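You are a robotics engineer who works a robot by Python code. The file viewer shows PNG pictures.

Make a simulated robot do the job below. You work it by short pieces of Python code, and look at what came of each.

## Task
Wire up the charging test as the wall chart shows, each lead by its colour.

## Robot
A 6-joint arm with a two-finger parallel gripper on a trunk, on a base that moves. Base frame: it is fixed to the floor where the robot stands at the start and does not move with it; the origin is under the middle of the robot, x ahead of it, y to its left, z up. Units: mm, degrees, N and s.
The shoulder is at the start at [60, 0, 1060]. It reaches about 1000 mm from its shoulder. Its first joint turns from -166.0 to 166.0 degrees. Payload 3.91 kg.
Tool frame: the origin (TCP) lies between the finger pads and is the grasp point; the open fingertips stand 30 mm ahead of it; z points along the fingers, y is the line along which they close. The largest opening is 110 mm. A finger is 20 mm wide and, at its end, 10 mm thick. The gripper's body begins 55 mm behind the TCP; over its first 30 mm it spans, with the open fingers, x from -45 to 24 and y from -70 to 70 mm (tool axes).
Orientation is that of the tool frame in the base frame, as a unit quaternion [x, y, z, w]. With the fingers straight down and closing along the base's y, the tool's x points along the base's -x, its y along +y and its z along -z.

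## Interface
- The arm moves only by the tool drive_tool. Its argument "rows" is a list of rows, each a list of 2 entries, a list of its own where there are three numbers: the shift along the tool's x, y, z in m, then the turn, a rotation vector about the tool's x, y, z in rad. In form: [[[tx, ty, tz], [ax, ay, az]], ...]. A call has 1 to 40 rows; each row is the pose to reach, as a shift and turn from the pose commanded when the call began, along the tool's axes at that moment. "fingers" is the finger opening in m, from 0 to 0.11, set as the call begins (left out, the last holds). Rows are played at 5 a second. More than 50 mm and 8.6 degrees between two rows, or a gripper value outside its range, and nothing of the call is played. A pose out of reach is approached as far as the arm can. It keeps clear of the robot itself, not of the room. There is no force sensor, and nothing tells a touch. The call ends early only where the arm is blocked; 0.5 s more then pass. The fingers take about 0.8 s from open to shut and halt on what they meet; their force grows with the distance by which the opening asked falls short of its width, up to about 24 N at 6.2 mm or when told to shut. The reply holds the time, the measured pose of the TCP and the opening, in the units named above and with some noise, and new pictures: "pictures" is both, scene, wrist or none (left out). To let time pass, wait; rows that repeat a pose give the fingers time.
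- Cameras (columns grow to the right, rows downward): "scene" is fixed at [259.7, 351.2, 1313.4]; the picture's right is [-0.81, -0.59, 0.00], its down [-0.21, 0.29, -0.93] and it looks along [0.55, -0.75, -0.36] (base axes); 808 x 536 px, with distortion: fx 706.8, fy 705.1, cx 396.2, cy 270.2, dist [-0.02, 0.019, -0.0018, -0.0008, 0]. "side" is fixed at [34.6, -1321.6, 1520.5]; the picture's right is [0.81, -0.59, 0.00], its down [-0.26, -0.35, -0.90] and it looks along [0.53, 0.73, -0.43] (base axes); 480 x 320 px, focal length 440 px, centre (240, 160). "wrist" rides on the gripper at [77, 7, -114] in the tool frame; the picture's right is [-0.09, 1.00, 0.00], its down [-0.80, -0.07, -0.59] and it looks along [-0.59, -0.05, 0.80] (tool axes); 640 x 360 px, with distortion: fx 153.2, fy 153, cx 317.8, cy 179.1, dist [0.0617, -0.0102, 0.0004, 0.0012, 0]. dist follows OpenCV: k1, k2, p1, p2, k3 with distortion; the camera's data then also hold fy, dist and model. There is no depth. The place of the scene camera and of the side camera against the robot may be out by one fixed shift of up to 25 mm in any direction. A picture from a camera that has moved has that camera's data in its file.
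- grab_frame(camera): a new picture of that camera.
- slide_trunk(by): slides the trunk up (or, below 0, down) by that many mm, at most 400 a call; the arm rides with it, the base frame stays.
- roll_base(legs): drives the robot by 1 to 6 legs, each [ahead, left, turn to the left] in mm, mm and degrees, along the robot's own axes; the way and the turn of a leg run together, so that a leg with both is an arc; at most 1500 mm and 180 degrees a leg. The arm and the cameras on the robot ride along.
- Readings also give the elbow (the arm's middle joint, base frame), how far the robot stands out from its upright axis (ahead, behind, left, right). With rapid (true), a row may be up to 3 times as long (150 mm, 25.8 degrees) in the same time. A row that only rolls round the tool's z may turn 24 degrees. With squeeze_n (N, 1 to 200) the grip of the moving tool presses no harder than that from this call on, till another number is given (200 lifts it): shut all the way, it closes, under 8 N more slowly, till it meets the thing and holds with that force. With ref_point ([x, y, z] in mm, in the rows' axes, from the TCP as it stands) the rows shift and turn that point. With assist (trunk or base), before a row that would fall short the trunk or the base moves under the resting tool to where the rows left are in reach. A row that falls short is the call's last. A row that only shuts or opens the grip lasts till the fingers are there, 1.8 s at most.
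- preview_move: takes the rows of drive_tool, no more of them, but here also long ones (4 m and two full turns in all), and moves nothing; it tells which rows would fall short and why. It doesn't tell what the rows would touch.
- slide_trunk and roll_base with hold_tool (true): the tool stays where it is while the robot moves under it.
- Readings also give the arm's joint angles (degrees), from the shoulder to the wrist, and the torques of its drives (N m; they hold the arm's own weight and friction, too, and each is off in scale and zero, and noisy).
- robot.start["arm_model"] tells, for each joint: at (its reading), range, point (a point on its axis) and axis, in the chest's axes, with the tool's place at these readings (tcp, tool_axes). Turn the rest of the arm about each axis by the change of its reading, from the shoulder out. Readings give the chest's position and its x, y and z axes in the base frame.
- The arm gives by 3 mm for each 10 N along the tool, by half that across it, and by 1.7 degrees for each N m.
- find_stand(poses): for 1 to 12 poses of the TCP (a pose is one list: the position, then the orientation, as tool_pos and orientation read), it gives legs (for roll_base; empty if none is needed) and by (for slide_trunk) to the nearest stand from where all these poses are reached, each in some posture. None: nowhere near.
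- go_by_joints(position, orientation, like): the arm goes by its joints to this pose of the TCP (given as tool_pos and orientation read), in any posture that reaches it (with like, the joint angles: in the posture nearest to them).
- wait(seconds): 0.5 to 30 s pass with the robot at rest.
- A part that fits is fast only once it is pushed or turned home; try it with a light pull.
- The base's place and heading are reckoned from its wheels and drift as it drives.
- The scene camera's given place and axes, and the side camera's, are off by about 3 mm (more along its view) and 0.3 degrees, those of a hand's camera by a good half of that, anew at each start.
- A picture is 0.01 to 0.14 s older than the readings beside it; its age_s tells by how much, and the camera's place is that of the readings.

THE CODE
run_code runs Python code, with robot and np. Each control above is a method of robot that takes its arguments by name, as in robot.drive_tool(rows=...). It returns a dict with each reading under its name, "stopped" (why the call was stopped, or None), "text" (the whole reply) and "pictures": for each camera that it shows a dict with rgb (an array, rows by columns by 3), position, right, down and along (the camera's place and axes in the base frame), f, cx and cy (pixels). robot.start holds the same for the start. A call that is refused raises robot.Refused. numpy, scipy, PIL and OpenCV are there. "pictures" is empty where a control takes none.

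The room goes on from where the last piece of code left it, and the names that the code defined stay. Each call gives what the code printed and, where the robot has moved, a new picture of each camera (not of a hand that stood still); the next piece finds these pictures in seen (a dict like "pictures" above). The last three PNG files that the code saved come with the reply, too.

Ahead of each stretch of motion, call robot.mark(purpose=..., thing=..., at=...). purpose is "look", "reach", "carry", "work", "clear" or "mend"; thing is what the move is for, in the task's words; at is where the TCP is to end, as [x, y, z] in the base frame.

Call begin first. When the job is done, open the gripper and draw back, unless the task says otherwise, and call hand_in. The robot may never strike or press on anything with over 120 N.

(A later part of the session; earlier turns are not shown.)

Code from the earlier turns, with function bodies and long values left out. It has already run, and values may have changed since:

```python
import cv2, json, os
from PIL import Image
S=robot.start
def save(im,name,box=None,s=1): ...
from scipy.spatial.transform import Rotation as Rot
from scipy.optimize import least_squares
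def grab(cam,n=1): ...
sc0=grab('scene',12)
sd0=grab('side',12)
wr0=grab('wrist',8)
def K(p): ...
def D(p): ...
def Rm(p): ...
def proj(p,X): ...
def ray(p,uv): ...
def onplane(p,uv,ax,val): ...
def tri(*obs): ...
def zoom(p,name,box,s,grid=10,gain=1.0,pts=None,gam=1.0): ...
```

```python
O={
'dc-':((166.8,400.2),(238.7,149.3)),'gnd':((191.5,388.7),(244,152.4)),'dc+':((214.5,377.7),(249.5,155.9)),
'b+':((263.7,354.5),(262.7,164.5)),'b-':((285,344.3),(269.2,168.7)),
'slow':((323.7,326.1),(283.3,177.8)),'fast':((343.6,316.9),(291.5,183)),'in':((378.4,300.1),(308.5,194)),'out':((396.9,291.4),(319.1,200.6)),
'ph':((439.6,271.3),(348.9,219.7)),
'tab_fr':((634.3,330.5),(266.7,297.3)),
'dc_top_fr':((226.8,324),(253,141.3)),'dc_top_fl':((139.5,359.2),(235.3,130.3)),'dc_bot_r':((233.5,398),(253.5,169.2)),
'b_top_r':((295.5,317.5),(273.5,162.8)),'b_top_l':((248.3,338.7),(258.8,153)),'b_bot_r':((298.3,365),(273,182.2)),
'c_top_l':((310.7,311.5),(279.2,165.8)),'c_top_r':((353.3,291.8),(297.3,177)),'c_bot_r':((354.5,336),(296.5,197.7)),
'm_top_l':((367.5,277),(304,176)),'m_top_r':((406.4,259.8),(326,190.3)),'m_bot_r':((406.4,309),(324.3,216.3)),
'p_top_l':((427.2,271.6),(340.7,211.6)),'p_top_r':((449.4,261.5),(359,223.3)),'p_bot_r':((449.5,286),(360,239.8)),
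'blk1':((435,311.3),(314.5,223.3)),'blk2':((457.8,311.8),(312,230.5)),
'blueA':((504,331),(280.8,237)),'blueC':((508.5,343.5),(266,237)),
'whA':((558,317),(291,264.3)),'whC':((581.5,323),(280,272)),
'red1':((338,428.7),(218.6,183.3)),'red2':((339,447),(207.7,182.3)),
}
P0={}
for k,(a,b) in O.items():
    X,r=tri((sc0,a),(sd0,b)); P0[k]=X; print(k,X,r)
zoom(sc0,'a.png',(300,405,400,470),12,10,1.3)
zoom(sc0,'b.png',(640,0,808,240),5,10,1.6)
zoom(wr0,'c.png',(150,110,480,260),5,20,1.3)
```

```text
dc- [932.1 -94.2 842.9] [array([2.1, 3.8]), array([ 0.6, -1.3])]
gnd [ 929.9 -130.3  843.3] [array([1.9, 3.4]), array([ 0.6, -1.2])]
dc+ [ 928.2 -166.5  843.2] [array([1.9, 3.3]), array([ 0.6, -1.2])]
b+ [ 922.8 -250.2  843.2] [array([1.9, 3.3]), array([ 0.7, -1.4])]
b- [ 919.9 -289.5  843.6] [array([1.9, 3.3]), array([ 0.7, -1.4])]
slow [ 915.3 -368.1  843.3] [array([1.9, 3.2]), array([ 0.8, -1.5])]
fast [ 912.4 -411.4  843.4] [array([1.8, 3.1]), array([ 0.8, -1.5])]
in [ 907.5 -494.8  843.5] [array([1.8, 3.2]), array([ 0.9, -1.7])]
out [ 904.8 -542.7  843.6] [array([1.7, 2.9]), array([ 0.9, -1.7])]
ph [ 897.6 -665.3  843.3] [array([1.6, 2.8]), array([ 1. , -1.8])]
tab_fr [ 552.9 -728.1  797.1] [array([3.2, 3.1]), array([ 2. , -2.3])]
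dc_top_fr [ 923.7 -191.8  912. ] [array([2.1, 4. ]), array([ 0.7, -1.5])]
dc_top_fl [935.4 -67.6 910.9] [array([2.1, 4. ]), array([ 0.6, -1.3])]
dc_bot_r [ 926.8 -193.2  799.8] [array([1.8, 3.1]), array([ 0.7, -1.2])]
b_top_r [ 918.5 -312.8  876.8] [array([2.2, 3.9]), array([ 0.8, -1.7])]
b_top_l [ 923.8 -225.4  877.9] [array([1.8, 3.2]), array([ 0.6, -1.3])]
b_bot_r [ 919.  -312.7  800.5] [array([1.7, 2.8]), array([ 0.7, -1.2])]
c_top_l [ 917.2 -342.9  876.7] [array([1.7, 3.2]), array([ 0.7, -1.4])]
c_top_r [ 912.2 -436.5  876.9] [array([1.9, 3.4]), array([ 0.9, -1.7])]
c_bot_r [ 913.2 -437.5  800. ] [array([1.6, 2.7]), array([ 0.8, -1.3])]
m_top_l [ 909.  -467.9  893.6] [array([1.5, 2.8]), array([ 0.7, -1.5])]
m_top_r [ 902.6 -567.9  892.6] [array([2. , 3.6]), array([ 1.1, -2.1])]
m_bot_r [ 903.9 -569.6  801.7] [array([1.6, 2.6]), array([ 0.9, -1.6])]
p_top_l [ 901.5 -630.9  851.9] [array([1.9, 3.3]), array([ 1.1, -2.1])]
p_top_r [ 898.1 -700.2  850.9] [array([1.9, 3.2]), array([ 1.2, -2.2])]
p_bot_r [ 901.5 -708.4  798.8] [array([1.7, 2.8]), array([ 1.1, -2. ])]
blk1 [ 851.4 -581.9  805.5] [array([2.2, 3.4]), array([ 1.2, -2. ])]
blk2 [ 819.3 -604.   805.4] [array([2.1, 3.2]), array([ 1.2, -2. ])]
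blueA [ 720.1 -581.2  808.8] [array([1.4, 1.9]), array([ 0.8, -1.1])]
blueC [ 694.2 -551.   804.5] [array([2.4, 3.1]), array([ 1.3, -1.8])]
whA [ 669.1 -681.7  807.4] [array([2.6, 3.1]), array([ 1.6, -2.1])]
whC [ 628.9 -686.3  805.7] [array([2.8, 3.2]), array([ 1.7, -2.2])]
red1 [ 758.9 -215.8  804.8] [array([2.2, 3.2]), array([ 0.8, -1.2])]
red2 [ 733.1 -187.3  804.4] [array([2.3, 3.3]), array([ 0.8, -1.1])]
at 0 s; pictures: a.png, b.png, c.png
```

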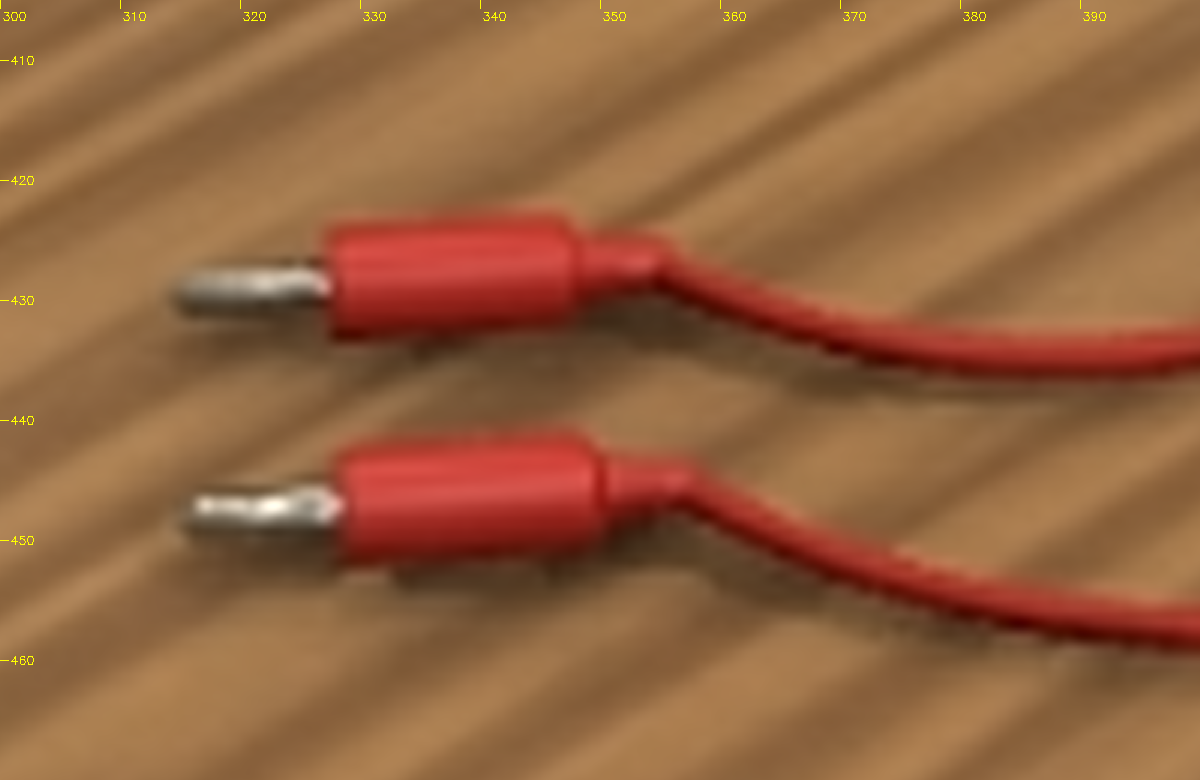

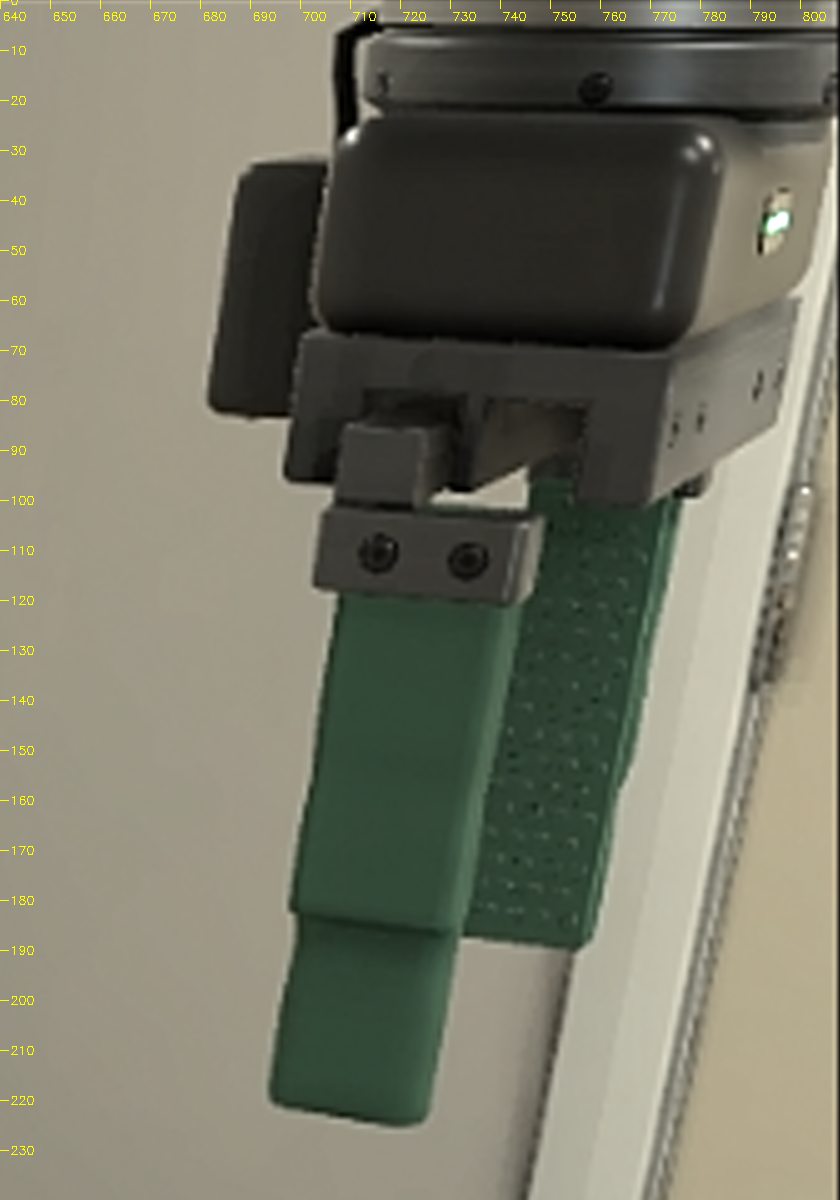

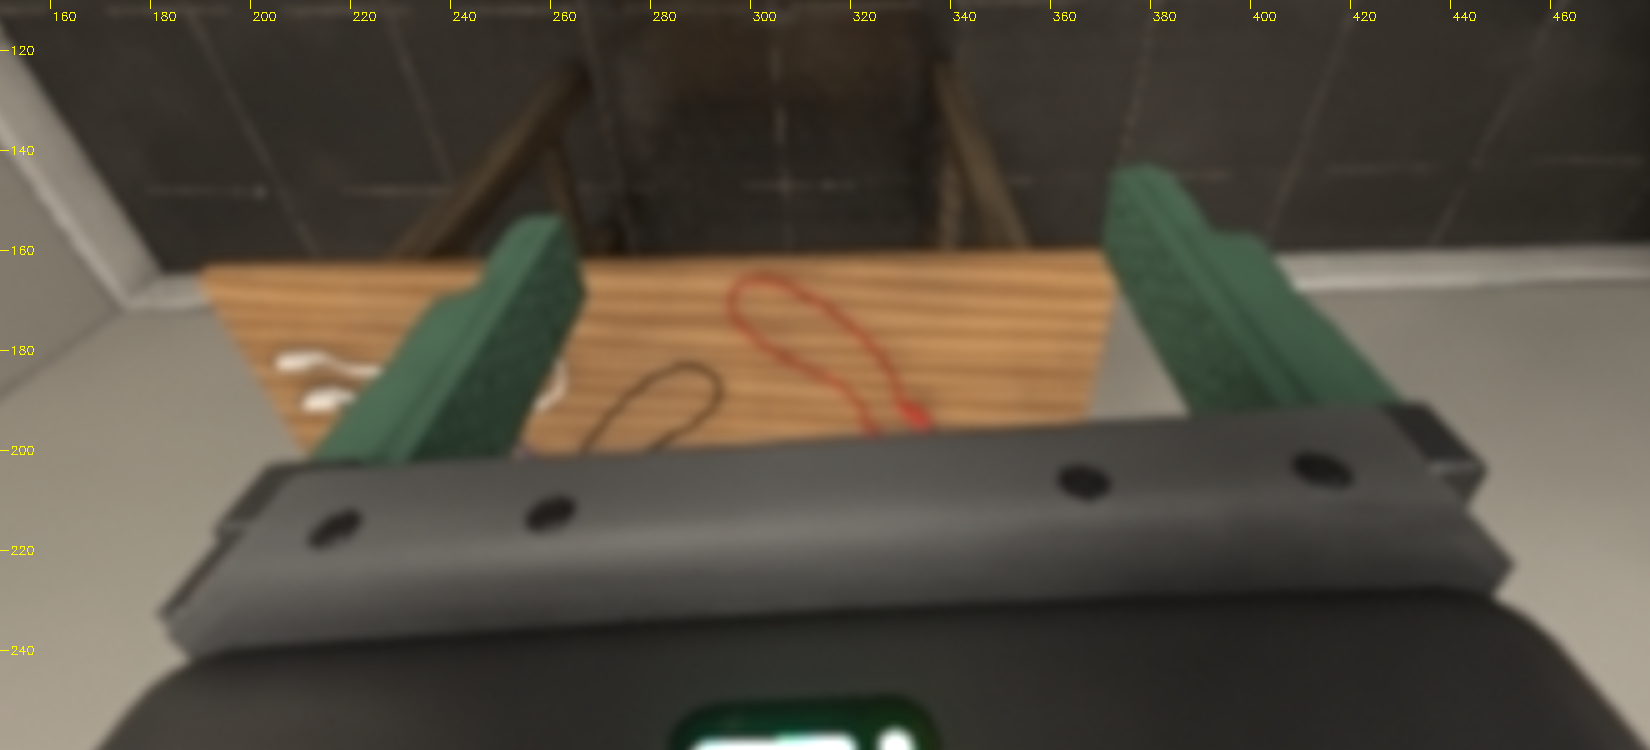

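```python
def ortho(p,z,xr=(540,960),yr=(-760,-40),s=2,gain=1.3,name=None,grid=50):
    # image: up = +x, right = -y
    H=int((xr[1]-xr[0])*s);W=int((yr[1]-yr[0])*s)
    X,Y=np.meshgrid(xr[1]-np.arange(H)/s, yr[1]-np.arange(W)/s,indexing='ij')
    uv=projv(p,np.c_[X.ravel(),Y.ravel(),np.full(X.size,z)]).reshape(H,W,2).astype(np.float32)
    im=p['f32'] if 'f32' in p else p['rgb'].astype(np.float32)
    o=np.ascontiguousarray(np.clip(cv2.remap(im,uv[...,0],uv[...,1],cv2.INTER_CUBIC)*gain,0,255).astype(np.uint8))
    for x in range(int(-(-xr[0]//grid)*grid),int(xr[1]),grid):
        r=int((xr[1]-x)*s); cv2.line(o,(0,r),(10,r),(255,255,0),1); cv2.putText(o,str(x),(12,r+4),0,.4,(255,255,0),1)
        for y in range(int(-(-yr[0]//grid)*grid),int(yr[1]),grid):
            cv2.circle(o,(int((yr[1]-y)*s),r),1,(255,255,0),-1)
    for y in range(int(-(-yr[0]//grid)*grid),int(yr[1]),grid):
        c=int((yr[1]-y)*s); cv2.line(o,(c,0),(c,10),(255,255,0),1); cv2.putText(o,str(y),(c+2,22),0,.4,(255,255,0),1)
    if name: Image.fromarray(o).save(name)
    return o
def projv(p,X):
    Xc=(np.atleast_2d(X)-p['position'])@Rm(p).T
    z=np.where(Xc[:,2]>1e-3,Xc[:,2],1e-3)
    x=Xc[:,0]/z;y=Xc[:,1]/z;r2=x*x+y*y;k1,k2,p1,p2,k3=D(p)
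    g=1+k1*r2+k2*r2**2+k3*r2**3
    xd=x*g+2*p1*x*y+p2*(r2+2*x*x); yd=y*g+p1*(r2+2*y*y)+2*p2*x*y
    return np.c_[xd*p['f']+p['cx'],yd*p.get('fy',p['f'])+p['cy']]
ortho(sc0,800,name='a.png'); 
def pose_of(r): return np.array(r['tool_pos'],float),Rot.from_quat(r['orientation']).as_matrix()
tp,tR=pose_of(S)
def fingerpts(w):
    return np.array([[sx*10,sy*(w/2+t),30] for sy in(1,-1) for t in (0,10) for sx in(1,-1)],float)
F=tp+fingerpts(110)@tR.T
print(proj(sc0,F).round(1),proj(sd0,F).round(1),proj(wr0,F).round(1))
o1=zoom(sc0,None,(670,150,790,240),8,10,1.6,pts=proj(sc0,F))
o2=zoom(sd0,None,(55,40,125,130),8,10,1.6,pts=proj(sd0,F))
Image.fromarray(np.hstack([o1,o2])).save('b.png')
zoom(wr0,'c.png',(220,130,420,210),8,10,1.3,pts=proj(wr0,F))
```

```text
[[710.3 220.2]
 [681.9 215.5]
 [706.9 223.5]
 [678.  218.7]
 [742.8 189.2]
 [717.7 185.8]
 [745.3 186.8]
 [720.5 183.4]] [[ 83.5  98.9]
 [ 90.9  97.5]
 [ 82.2  98. ]
 [ 89.6  96.6]
 [ 98.4 110. ]
 [106.3 108.4]
 [ 99.9 111.1]
 [107.8 109.5]] [[371.8 144.1]
 [369.5 161.5]
 [382.2 143.1]
 [379.1 160.7]
 [264.4 153. ]
 [269.8 169.1]
 [254.9 153.7]
 [260.9 169.7]]
at 0 s; pictures: a.png, b.png, c.png
```

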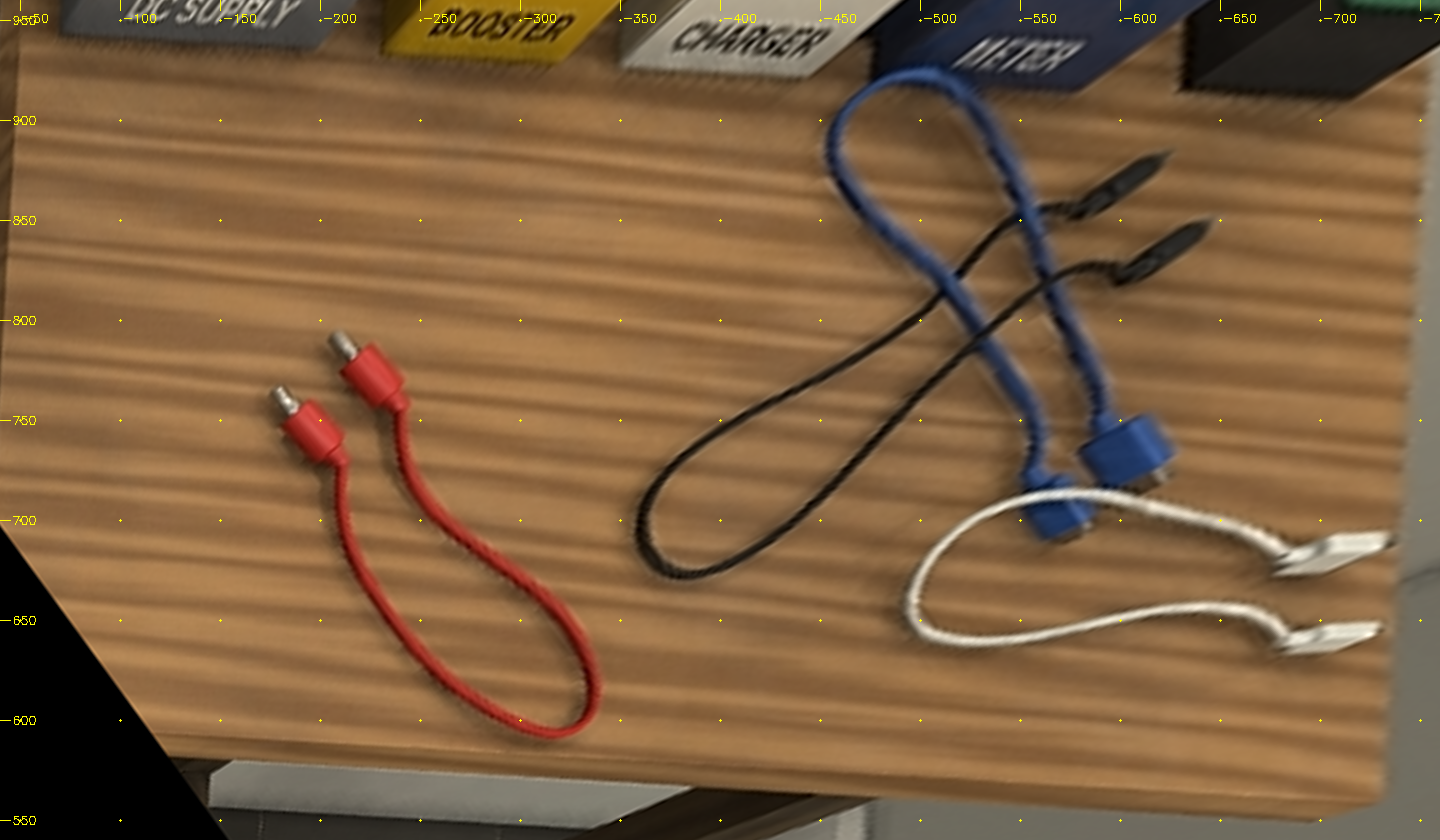

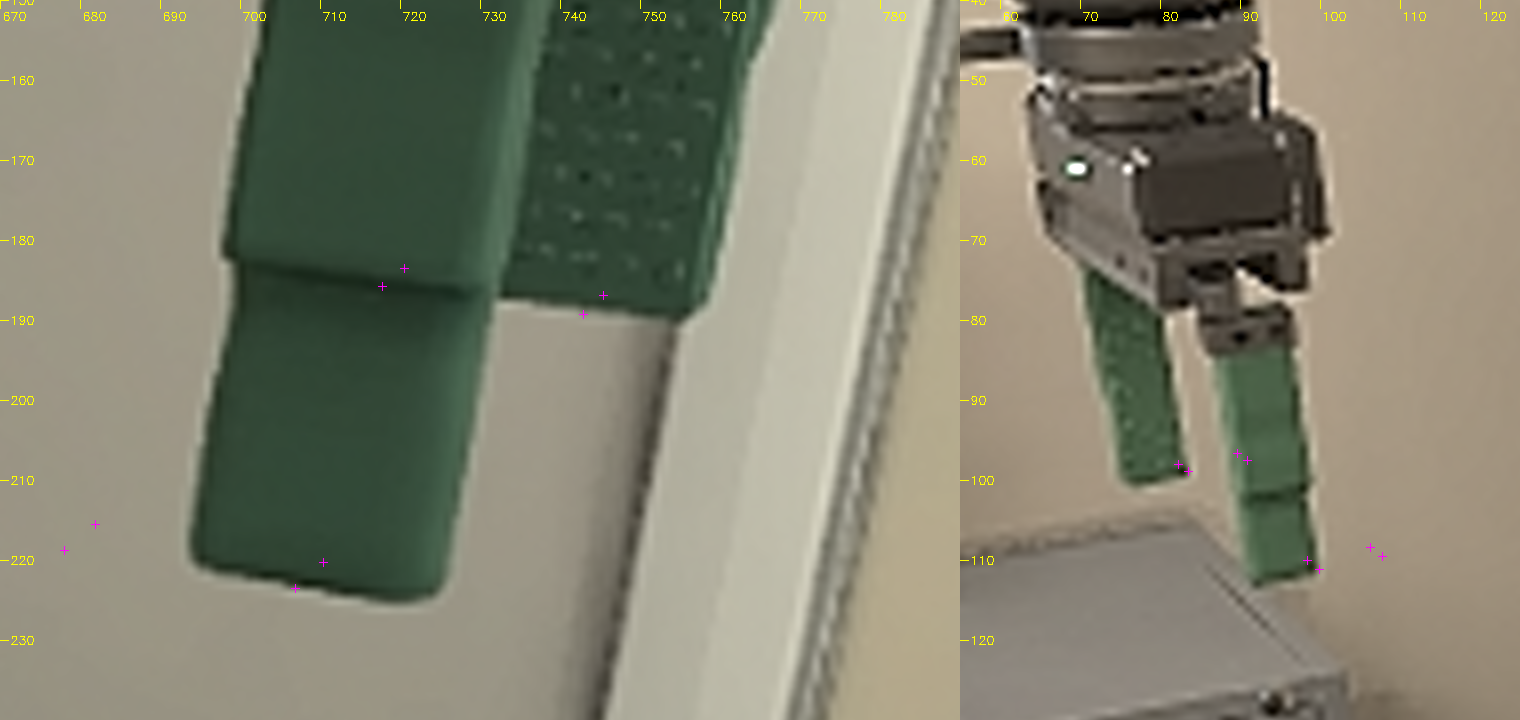

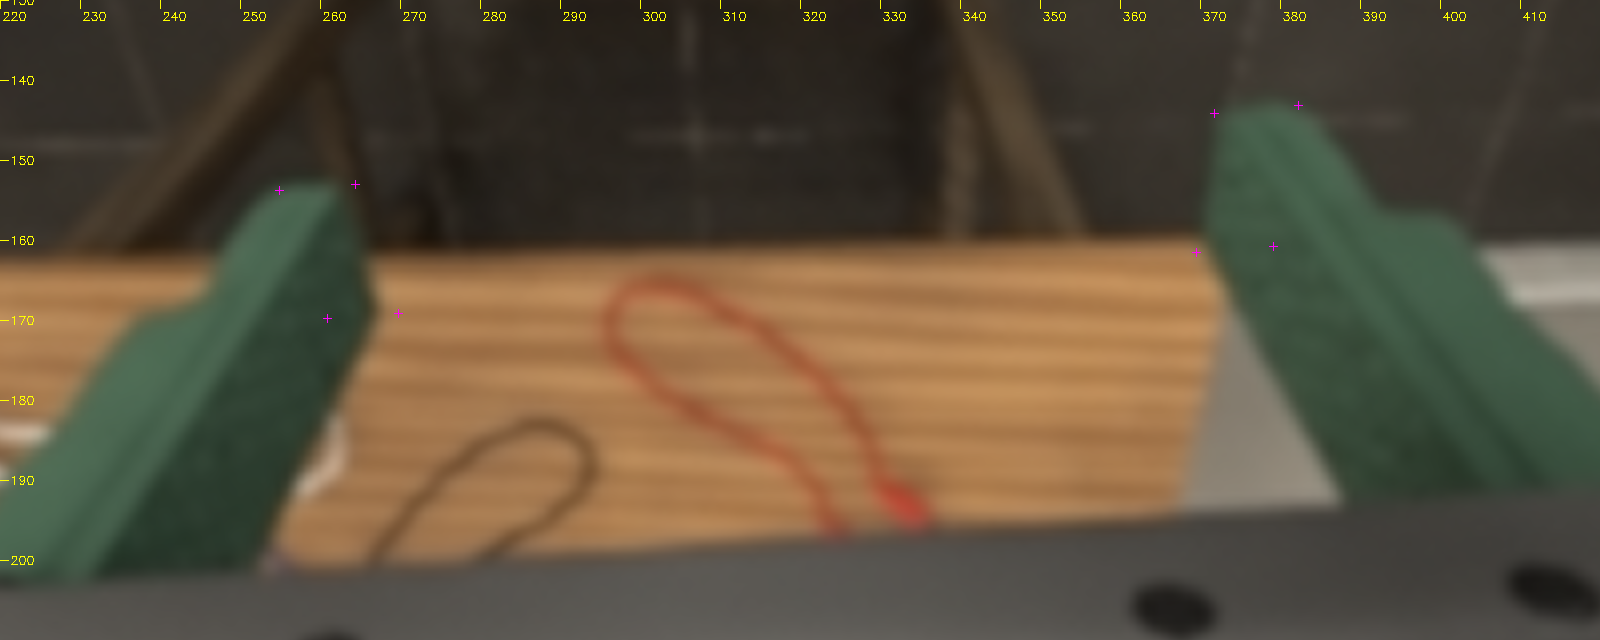

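```python
def adj(p,dp,dr):
    q=dict(p); q['position']=np.array(p['position'])+dp
    R=Rm(p)@Rot.from_rotvec(np.radians(dr)).as_matrix().T
    q['right'],q['down'],q['along']=R; return q
keys=list(O)
fobs=[('sc',3,(693.3,220.8)),('sc',2,(722,225.8)),('sc',4,(755.8,190)),('sd',6,(91.6,113.2)),('sd',7,(99.8,111.5)),('sd',0,(75.6,101)),('sd',1,(83.4,99.5))]
wobs={'tab_fr':(189.5,163.3),'red2':(332.7,193),'whC':(210.5,182.3),'whA':(216,190.2)}
socks=['dc-','gnd','dc+','b+','b-','slow','fast','in','out','ph']
def unpack(x):
    sh=x[:3]; a=adj(sc0,sh+x[3:6],x[6:9]); b=adj(sd0,sh+x[9:12],x[12:15]); return a,b,x[16:].reshape(-1,3)
def res(x):
    a,b,X=unpack(x); r=[x[:3]/15,x[3:6]/2.5,x[6:9]/.2,x[9:12]/2.5,x[12:15]/.2]
    w=np.array([.25 if k in socks else .8 for k in keys])[:,None]
    r+=[((projv(a,X)-np.array([O[k][0] for k in keys]))/w).ravel(),((projv(b,X)-np.array([O[k][1] for k in keys]))/w).ravel()]
    for c,i,uv in fobs: r.append((projv(a if c=='sc' else b,F[i])[0]-uv)/(1.2 if c=='sc' else .6))
    for k,uv in wobs.items(): r.append((projv(wr0,X[keys.index(k)])[0]-uv)/1.)
    r.append((X[:10,2]-x[15])/.2)
    return np.concatenate(r)
x0=np.r_[np.zeros(15),843,np.array([P0[k] for k in keys]).ravel()]
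sol=least_squares(res,x0); print(sol.x[:16].round(2),sol.cost)
a,b,X=unpack(sol.x); P1=dict(zip(keys,X))
for k in keys: print(k,P1[k].round(1))
for k,uv in wobs.items(): print(k,projv(wr0,P1[k])[0]-uv)
scA,sdA=a,b
zoom(sc0,'a.png',(410,300,480,360),16,10,1.6)
zoom(sd0,'b.png',(270,205,315,245),20,10,1.6)
zoom(sc0,'c.png',(485,300,595,360),13,10,1.2)
```

```text
[ 1.5130e+01 -4.6800e+00  8.4000e-01 -1.0000e+00  4.0000e-02 -8.2000e-01
  1.6000e-01  1.2000e-01 -2.9000e-01  1.4300e+00 -1.7000e-01  8.4000e-01
  5.0000e-02 -6.0000e-02 -1.1000e-01  8.4357e+02] 11.447962459740882
dc- [ 947.7 -101.8  843.6]
gnd [ 945.1 -138.   843.6]
dc+ [ 943.1 -174.1  843.6]
b+ [ 937.4 -257.9  843.6]
b- [ 934.7 -297.5  843.6]
slow [ 929.5 -375.9  843.6]
fast [ 926.2 -419.2  843.6]
in [ 921.1 -502.7  843.6]
out [ 918.  -550.6  843.6]
ph [ 910.1 -672.9  843.5]
tab_fr [ 565.5 -733.5  796.6]
dc_top_fr [ 939.1 -199.9  912.8]
dc_top_fl [951.4 -75.5 911.6]
dc_bot_r [ 941.5 -200.7  799.9]
b_top_r [ 933.3 -320.8  877.6]
b_top_l [ 938.5 -233.4  878.1]
b_bot_r [ 933.1 -320.3  800.4]
c_top_l [ 931.4 -350.9  876.9]
c_top_r [ 926.1 -444.5  877.3]
c_bot_r [ 926.6 -445.1  799.8]
m_top_l [ 922.4 -476.1  893.5]
m_top_r [ 916.  -576.   893.2]
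m_bot_r [ 916.8 -577.2  801.5]
p_top_l [ 914.4 -638.7  852.2]
p_top_r [ 910.7 -707.9  851.2]
p_bot_r [ 913.9 -715.8  798.7]
blk1 [ 864.8 -589.2  805.9]
blk2 [ 832.5 -611.1  805.5]
blueA [ 732.6 -587.8  808.1]
blueC [ 707.7 -557.4  804.6]
whA [ 682.4 -687.8  807.4]
whC [ 642.2 -691.9  805.6]
red1 [ 773.5 -222.4  804.8]
red2 [ 748.1 -194.3  804.1]
tab_fr [0.3549246  2.15373359]
red2 [ 0.68187316 -0.07951049]
whC [-0.4484951  -0.22731572]
whA [-0.30134701 -0.40200388]
at 0 s; pictures: a.png, b.png, c.png
```

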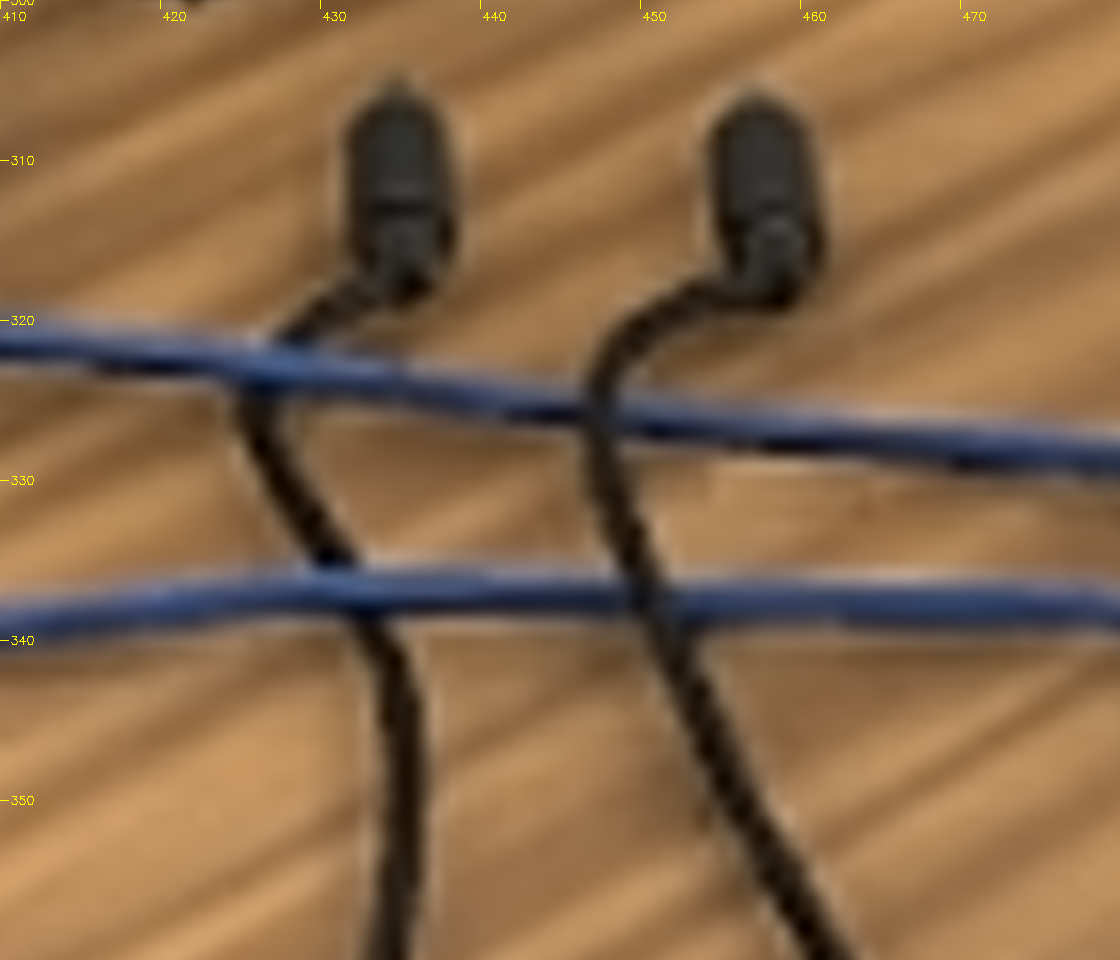

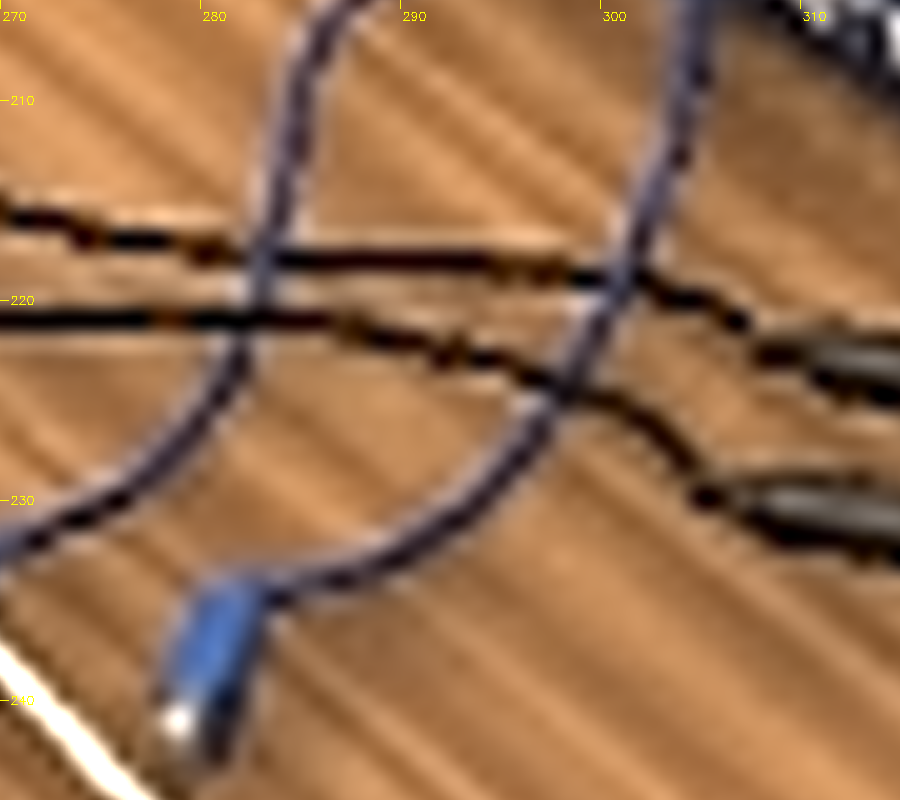

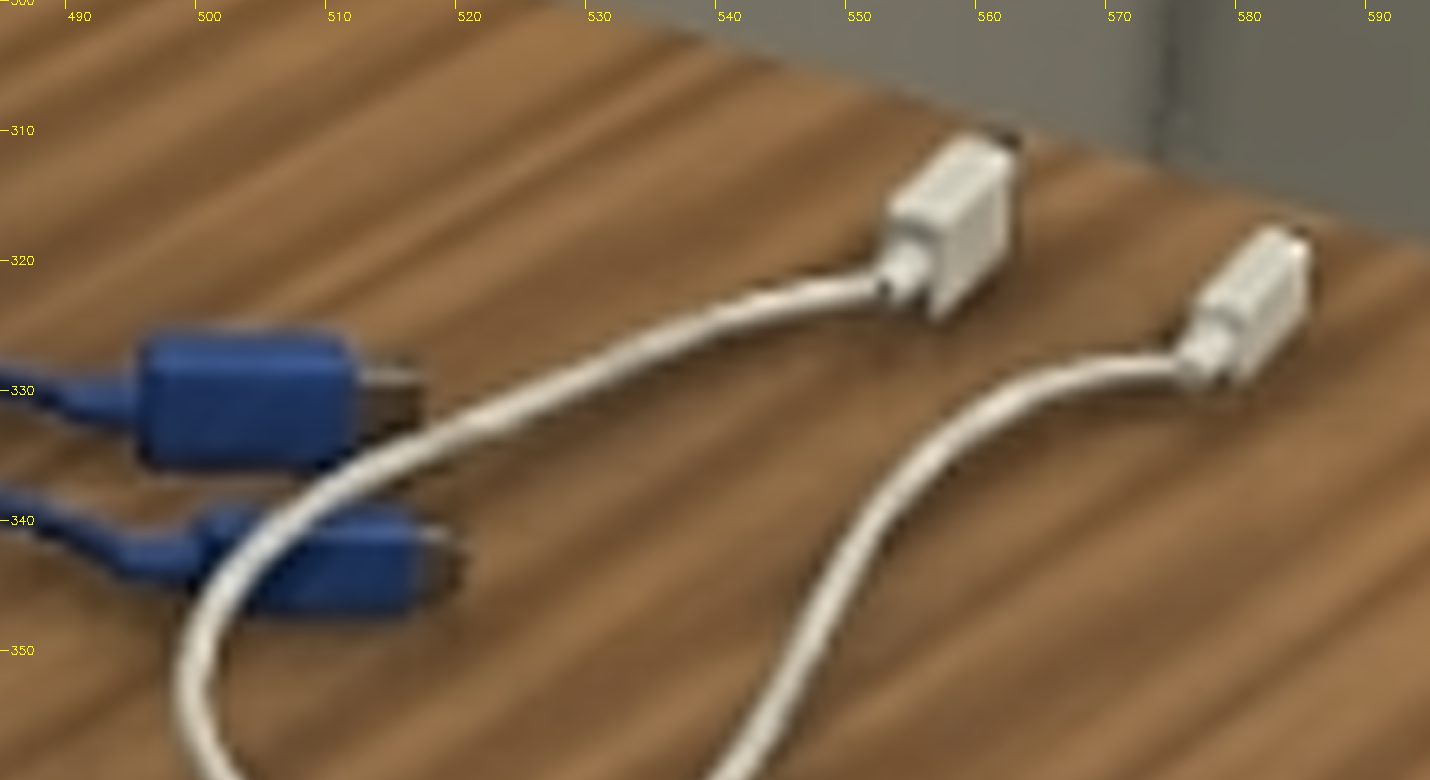

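```python
robot.mark(purpose='reach',thing='red lead',at=[602,-600,1194])
r=robot.roll_base(legs=[[230,-370,0]])
print(r['text'])
for c,p in r['pictures'].items(): print(c,{k:v for k,v in p.items() if k!='rgb'})
R1=r
```

```text
time_s: 3.0
tool_pos: [600.7, -601.9, 1193.9]
orientation: [-0.001, 1.0, 0.002, 0.0]
width: 110.1
joint angles: [26.7, 10.7, 0.0, 86.0, 0.0, 83.3, -26.7]
joint torques: [-0.63, -11.39, 0.36, -8.03, -0.91, 0.0, 0.01]
elbow: [314.0, -385.1, 1492.3]
trunk travel left (down, up): [-475.0, 65.0]
robot x, y, heading: [229.0, -371.4, 0.4]
stands out: [448.0, 280.0, 280.0, 301.0]
chest position: [228.0, -372.5, 1060.3]
chest axes: [[1.0, 0.0019, -0.0004], [-0.0019, 1.0, 0.0006], [0.0004, -0.0006, 1.0]]
scene {'position': array([ 259.7,  351.1, 1313.4]), 'right': array([-0.8087, -0.5882,  0.    ]), 'down': array([-0.2119,  0.2914, -0.9328]), 'along': array([ 0.5486, -0.7544, -0.3603]), 'f': 706.8, 'cx': 396.2, 'cy': 270.2, 'fy': 705.1, 'dist': array([-0.02  ,  0.019 , -0.0018, -0.0008,  0.    ]), 'model': 'radial', 'age_s': 0.057}
at 3 s; pictures: scene, wrist, side
```

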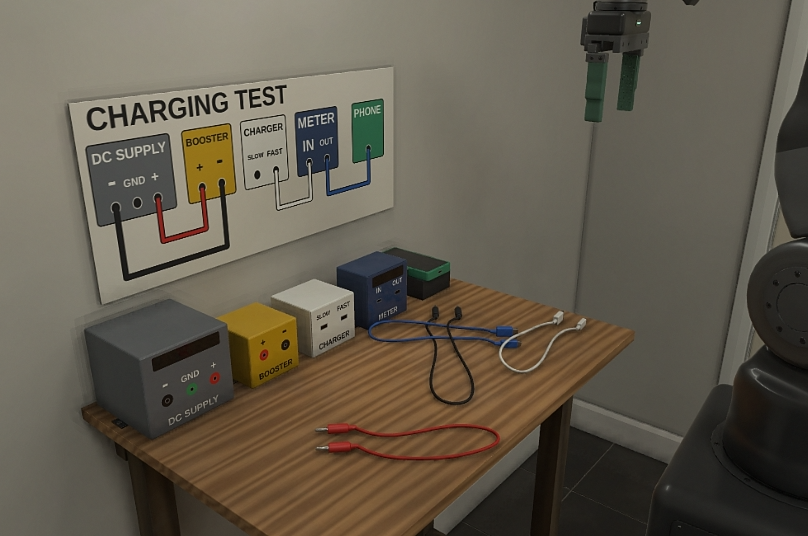

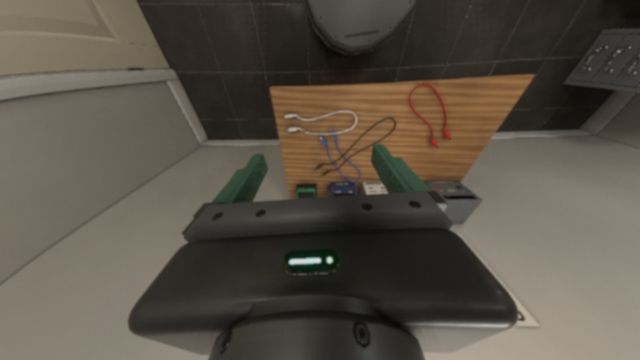

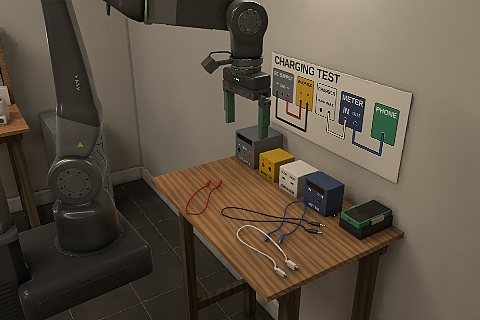

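```python
for i in range(4):
    p=robot.grab_frame(camera='wrist')['pictures']['wrist']; print(p['position'],p['right'],p['along'],p['age_s'])
print(seen['wrist']['position'],seen['wrist']['right'],seen['wrist']['along'])
FR={}
def snap(name,r,n=8):
    FR[name]=dict(sc=grab('scene',n),sd=grab('side',n),wr=grab('wrist',n),r={k:v for k,v in r.items() if k!='pictures'})
    return FR[name]
FR['s0']=dict(sc=sc0,sd=sd0,wr=wr0,r={k:v for k,v in S.items() if k!='pictures'})
f=snap('s1',R1)
def camtool(f):
    tp,tR=pose_of(f['r']); w=f['wr']; return (tR.T@(w['position']-tp)).round(2),(Rm(w)@tR).round(4)
print(camtool(FR['s0']),camtool(f))
def withimg(cal,p): 
    q=dict(cal); q['rgb']=p['rgb']; q['f32']=p['f32']; return q
tp,tR=pose_of(R1); F1=tp+fingerpts(110)@tR.T
print(projv(scA,F1).round(1),projv(sdA,F1).round(1))
zoom(f['sc'],'a.png',(570,20,670,130),10,10,1.6,pts=projv(scA,F1))
zoom(f['sd'],'b.png',(210,60,290,145),12,10,1.6,pts=projv(sdA,F1))
zoom(f['wr'],'c.png',(260,70,540,210),6,10,1.2,pts=projv(f['wr'],np.array([P1[k] for k in keys])))
```

```text
[ 521.9 -596.7 1309.1] [0.0874 0.9962 0.0011] [ 0.5921 -0.0511 -0.8042] 0.04
[ 521.9 -596.7 1309.1] [0.0874 0.9962 0.0011] [ 0.5921 -0.0511 -0.8042] 0.04
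[ 521.9 -596.7 1309.1] [0.0874 0.9962 0.0011] [ 0.5921 -0.0511 -0.8042] 0.04
[ 521.9 -596.7 1309.1] [0.0874 0.9962 0.0011] [ 0.5921 -0.0511 -0.8042] 0.04
[ 521.9 -596.7 1309.1] [0.0874 0.9962 0.0011] [ 0.5921 -0.0511 -0.8042]
(array([  78.49,    7.39, -115.29]), array([[-0.0899,  0.996 ,  0.0021],
       [-0.8004, -0.071 , -0.5952],
       [-0.5927, -0.0552,  0.8035]])) (array([  78.79,    5.82, -115.18]), array([[-0.0894,  0.996 ,  0.0029],
       [-0.8009, -0.0701, -0.5946],
       [-0.592 , -0.0555,  0.804 ]]))
[[603.1 120.4]
 [588.1 118.9]
 [600.3 121.4]
 [585.2 119.9]
 [631.3 110.2]
 [617.3 108.9]
 [633.6 109.3]
 [619.7 108.1]] [[227.7 123. ]
 [234.8 121.2]
 [225.2 121.8]
 [232.3 120. ]
 [257.6 138.1]
 [264.9 135.9]
 [260.6 139.6]
 [267.9 137.4]]
at 3 s; pictures: a.png, b.png, c.png
```

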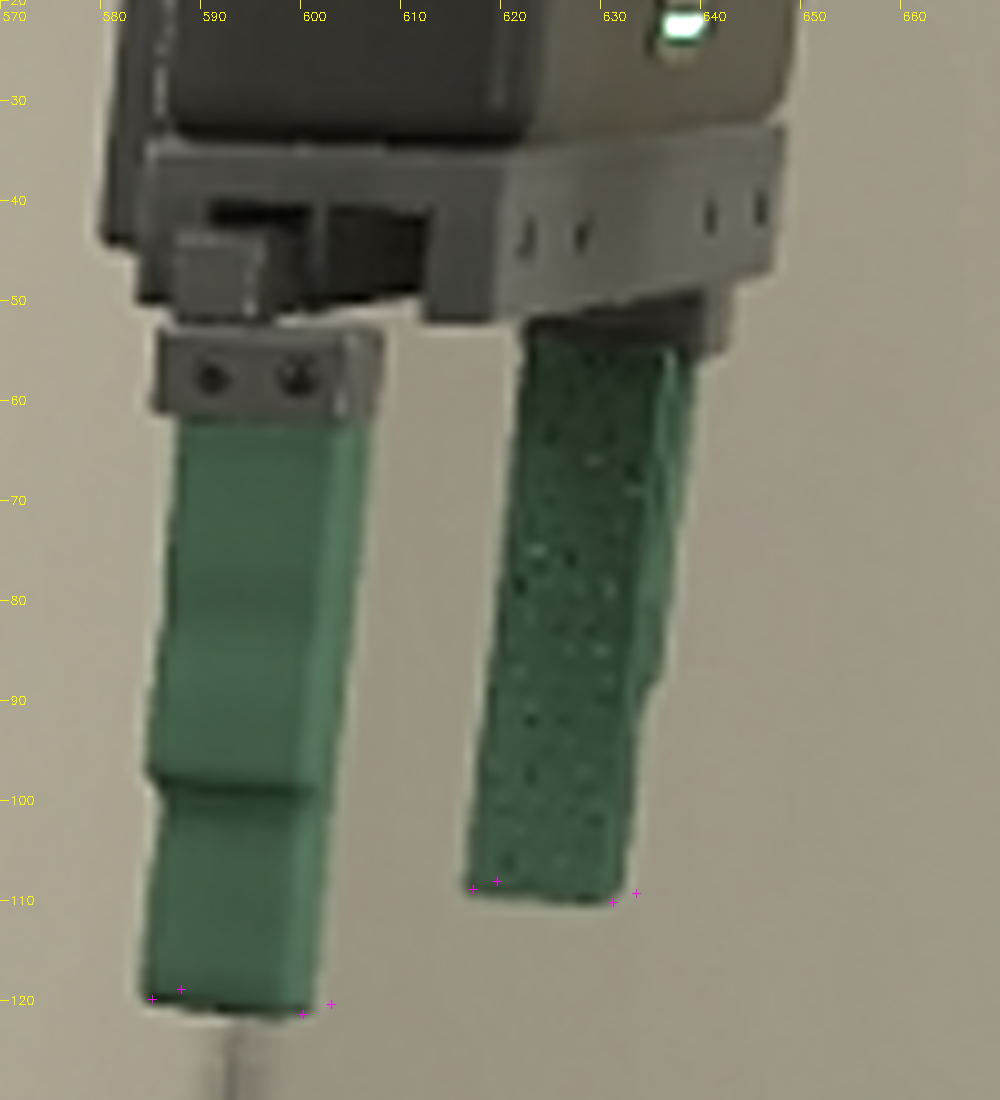

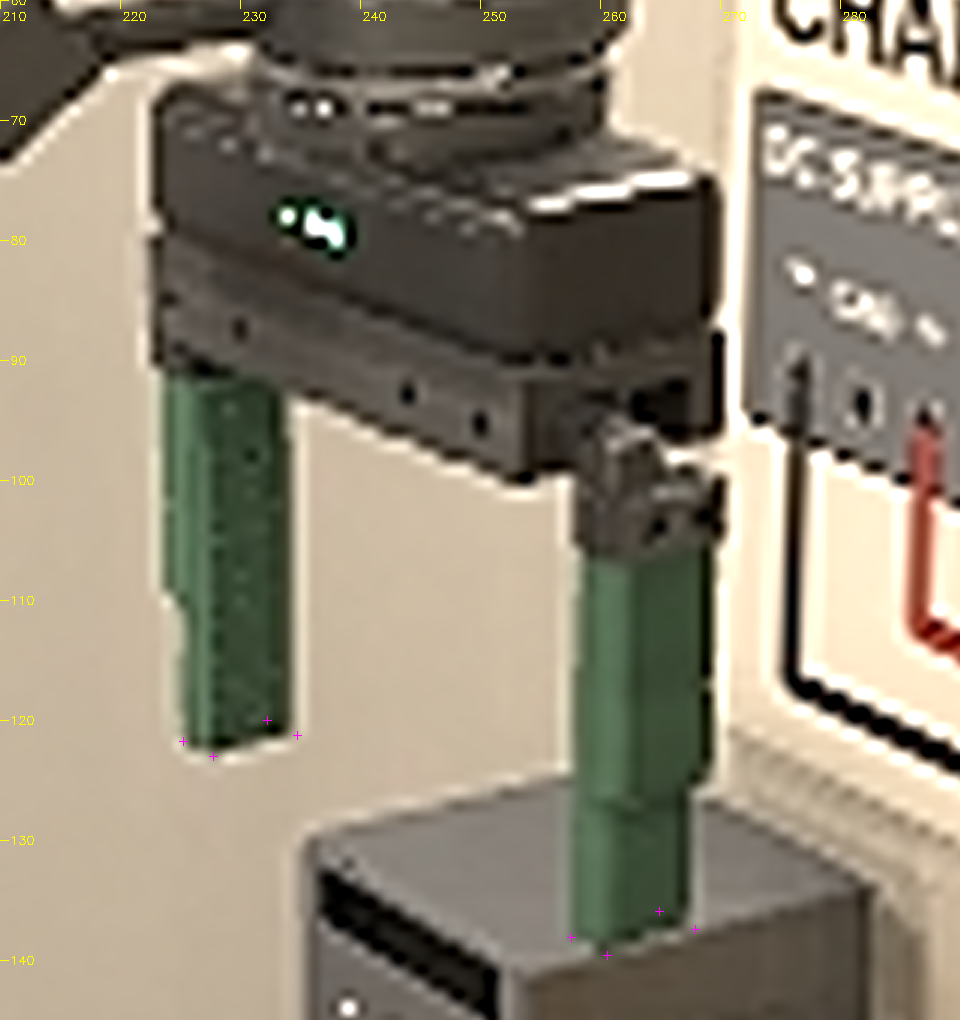

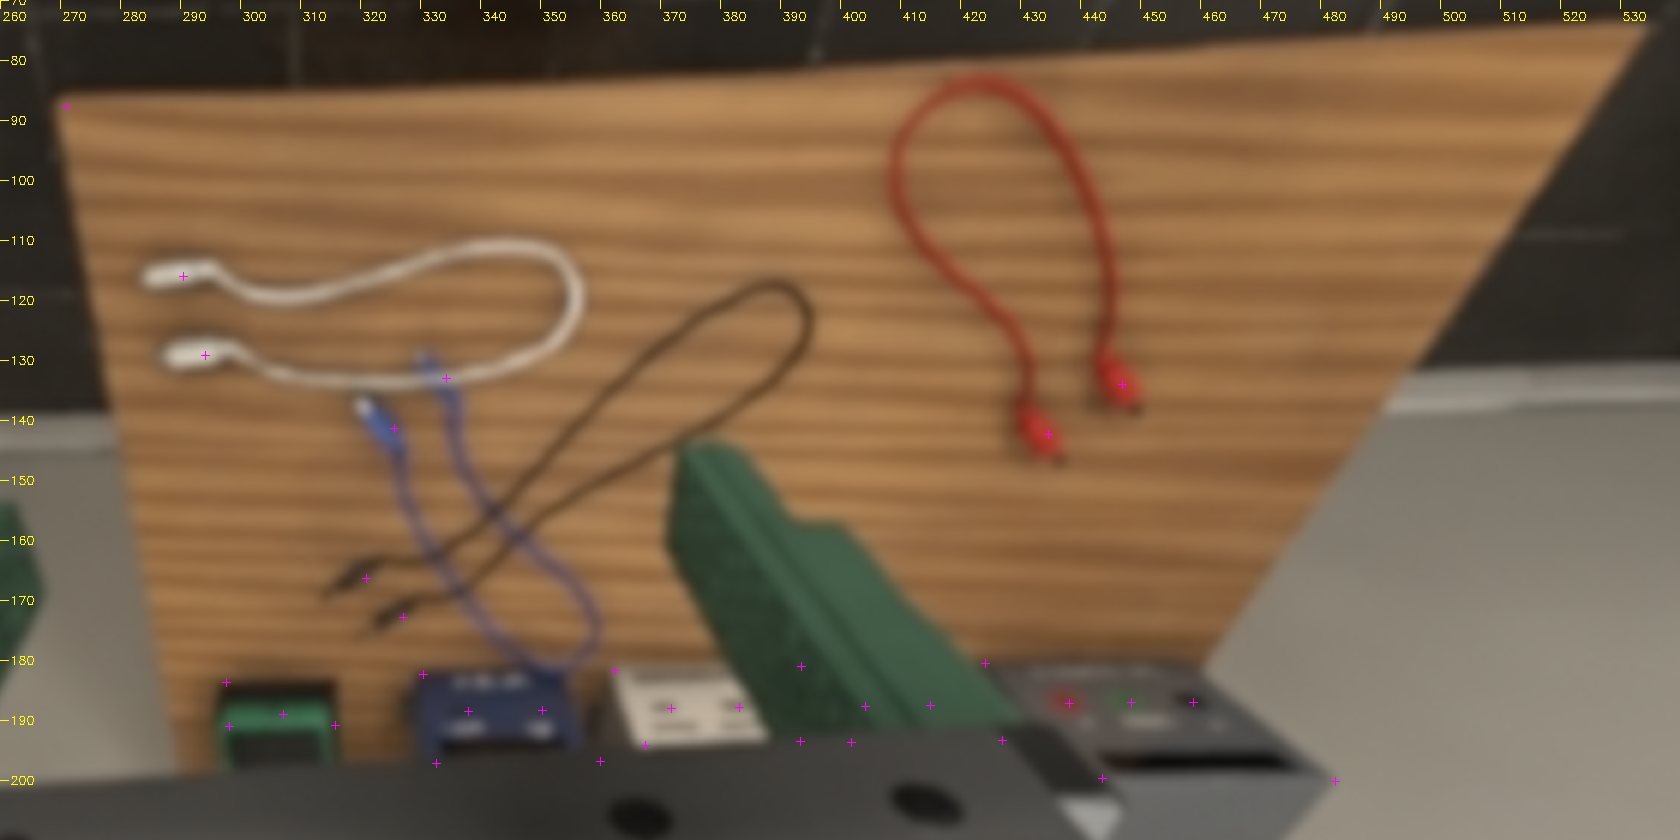

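```python
from scipy.interpolate import CubicSpline, PchipInterpolator
from scipy.spatial.transform import Slerp
def Rt(psi,pitch=0,roll=0):
    # psi: heading of the tool's -x (plug direction); pitch>0: plug nose up; roll about the plug's axis
    R0=np.diag([-1.,1,-1])
    return (Rot.from_euler('z',psi,degrees=True)*Rot.from_euler('y',-pitch,degrees=True)*Rot.from_euler('x',roll,degrees=True)).as_matrix()@R0
def angs(R):
    e=Rot.from_matrix(R@np.diag([-1.,1,-1])).as_euler('ZYX',degrees=True); return np.array([e[0],-e[1],e[2]])
def dvec(psi): return np.array([np.cos(np.radians(psi)),np.sin(np.radians(psi)),0])
def lvec(psi): return dvec(psi+90)
UP=np.array([0,0,1.])
CMD=dict(p=np.array([600.7,-602.3,1194.0]),a=np.array([-0.15,0.,0.]))
LOG=[]
def plan(wps,v=38,w=7.0,ease=True,nmin=1):
    # wps: list of (pos,[psi,pitch,roll]); smooth curve through them from the commanded pose
    Q=np.array([np.r_[CMD['p'],CMD['a']]]+[np.r_[p,np.r_[np.atleast_1d(a),0,0][:3]] for p,a in wps],float)
    d=np.maximum(np.linalg.norm(np.diff(Q[:,:3],axis=0),axis=1)/v,np.linalg.norm(np.diff(Q[:,3:],axis=0),axis=1)/w)+1e-6
    t=np.r_[0,np.cumsum(d)]
    sp=PchipInterpolator(t,Q) if len(Q)>2 else (lambda u: Q[0]+(np.atleast_1d(u)/t[-1])[:,None]*(Q[1]-Q[0]))
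    u=np.linspace(0,t[-1],600); q=sp(u)
    s=np.r_[0,np.cumsum(np.maximum(np.linalg.norm(np.diff(q[:,:3],axis=0),axis=1)/v,np.linalg.norm(np.diff(q[:,3:],axis=0),axis=1)/w)+1e-9)]
    L=s[-1]; n=max(nmin,int(np.ceil(L+(2 if ease and L>1.5 else 0))))
    vel=np.ones(n)
    if ease and n>=4: vel[0]=.4;vel[1]=.8;vel[-1]=.3;vel[-2]=.7
    ss=np.cumsum(vel)/vel.sum()*L
    out=sp(np.interp(ss,s,u)); out[-1]=Q[-1]
    return out
def torows(Q):
    R0=Rt(*CMD['a']); rows=[]
    for q in Q:
        rows.append([(R0.T@(q[:3]-CMD['p'])/1000).tolist(),Rot.from_matrix(R0.T@Rt(*q[3:])).as_rotvec().tolist()])
    return rows
def play(Q,**kw):
    global LAST
    Q=np.array(Q,float); assert len(Q)<=40,len(Q)
    r=robot.drive_tool(rows=torows(Q),**kw)
    CMD['p']=Q[-1][:3].copy();CMD['a']=Q[-1][3:].copy()
    tp,tR=pose_of(r)
    r['cmd']=(CMD['p'].copy(),CMD['a'].copy()); LAST=r; LOG.append({k:v for k,v in r.items() if k!='pictures'})
    print('t',r['time_s'],'rows',len(Q),'cmd',CMD['p'].round(1),CMD['a'].round(1),'meas-cmd',(tp-CMD['p']).round(1),((angs(tR)-CMD['a']+180)%360-180).round(2),'w',r['width'],'STOPPED '+str(r['stopped']) if r['stopped'] else '')
    print('   q',r['joint angles'],'tau',r['joint torques'],'chest',r['chest position'])
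    return r
def go(wps,v=38,w=7.0,ease=True,nmin=1,**kw): return play(plan(wps,v,w,ease,nmin),**kw)
def grip(wd,**kw): return play([np.r_[CMD['p'],CMD['a']]],fingers=wd/1000,**kw)
for nm,pts in dict(red1=[(314.5,429.8),(327.5,428.9),(348,427.4),(355,427)],red2=[(315.3,447.6),(328.3,447),(349.6,445.7),(357,445.3)]).items():
    X=np.array([onplane(scA,u,2,805.5) for u in pts]); d=X[0]-X[-1]
    print(nm,X.round(1),np.degrees(np.arctan2(d[1],d[0])),np.linalg.norm(np.diff(X,axis=0),axis=1))
for a,b in [('dc-','ph'),('dc-','b-'),('slow','ph')]:
    d=P1[a]-P1[b]; print(np.degrees(np.arctan2(d[1],d[0]))-90)
Q=plan([([730,-330,1010],28),([772,-223,885],39)])
print(len(Q)); print(robot.preview_move(rows=torows(Q))['text'])
```

```text
red1 [[ 794.9 -202.5  805.5]
 [ 783.  -213.6  805.5]
 [ 764.3 -231.2  805.5]
 [ 757.7 -237.   805.5]] 42.79237308651736 [16.22250984 25.72775146  8.81011017]
red2 [[ 769.  -175.   805.5]
 [ 757.1 -185.1  805.5]
 [ 738.  -202.2  805.5]
 [ 731.3 -208.   805.5]] 41.153505495977306 [15.57933555 25.63388881  8.93495513]
-3.7702597977760774
-3.810061161845084
-3.742436736596318
16
every row is in reach
at 3 s; pictures: scene, wrist, side
```

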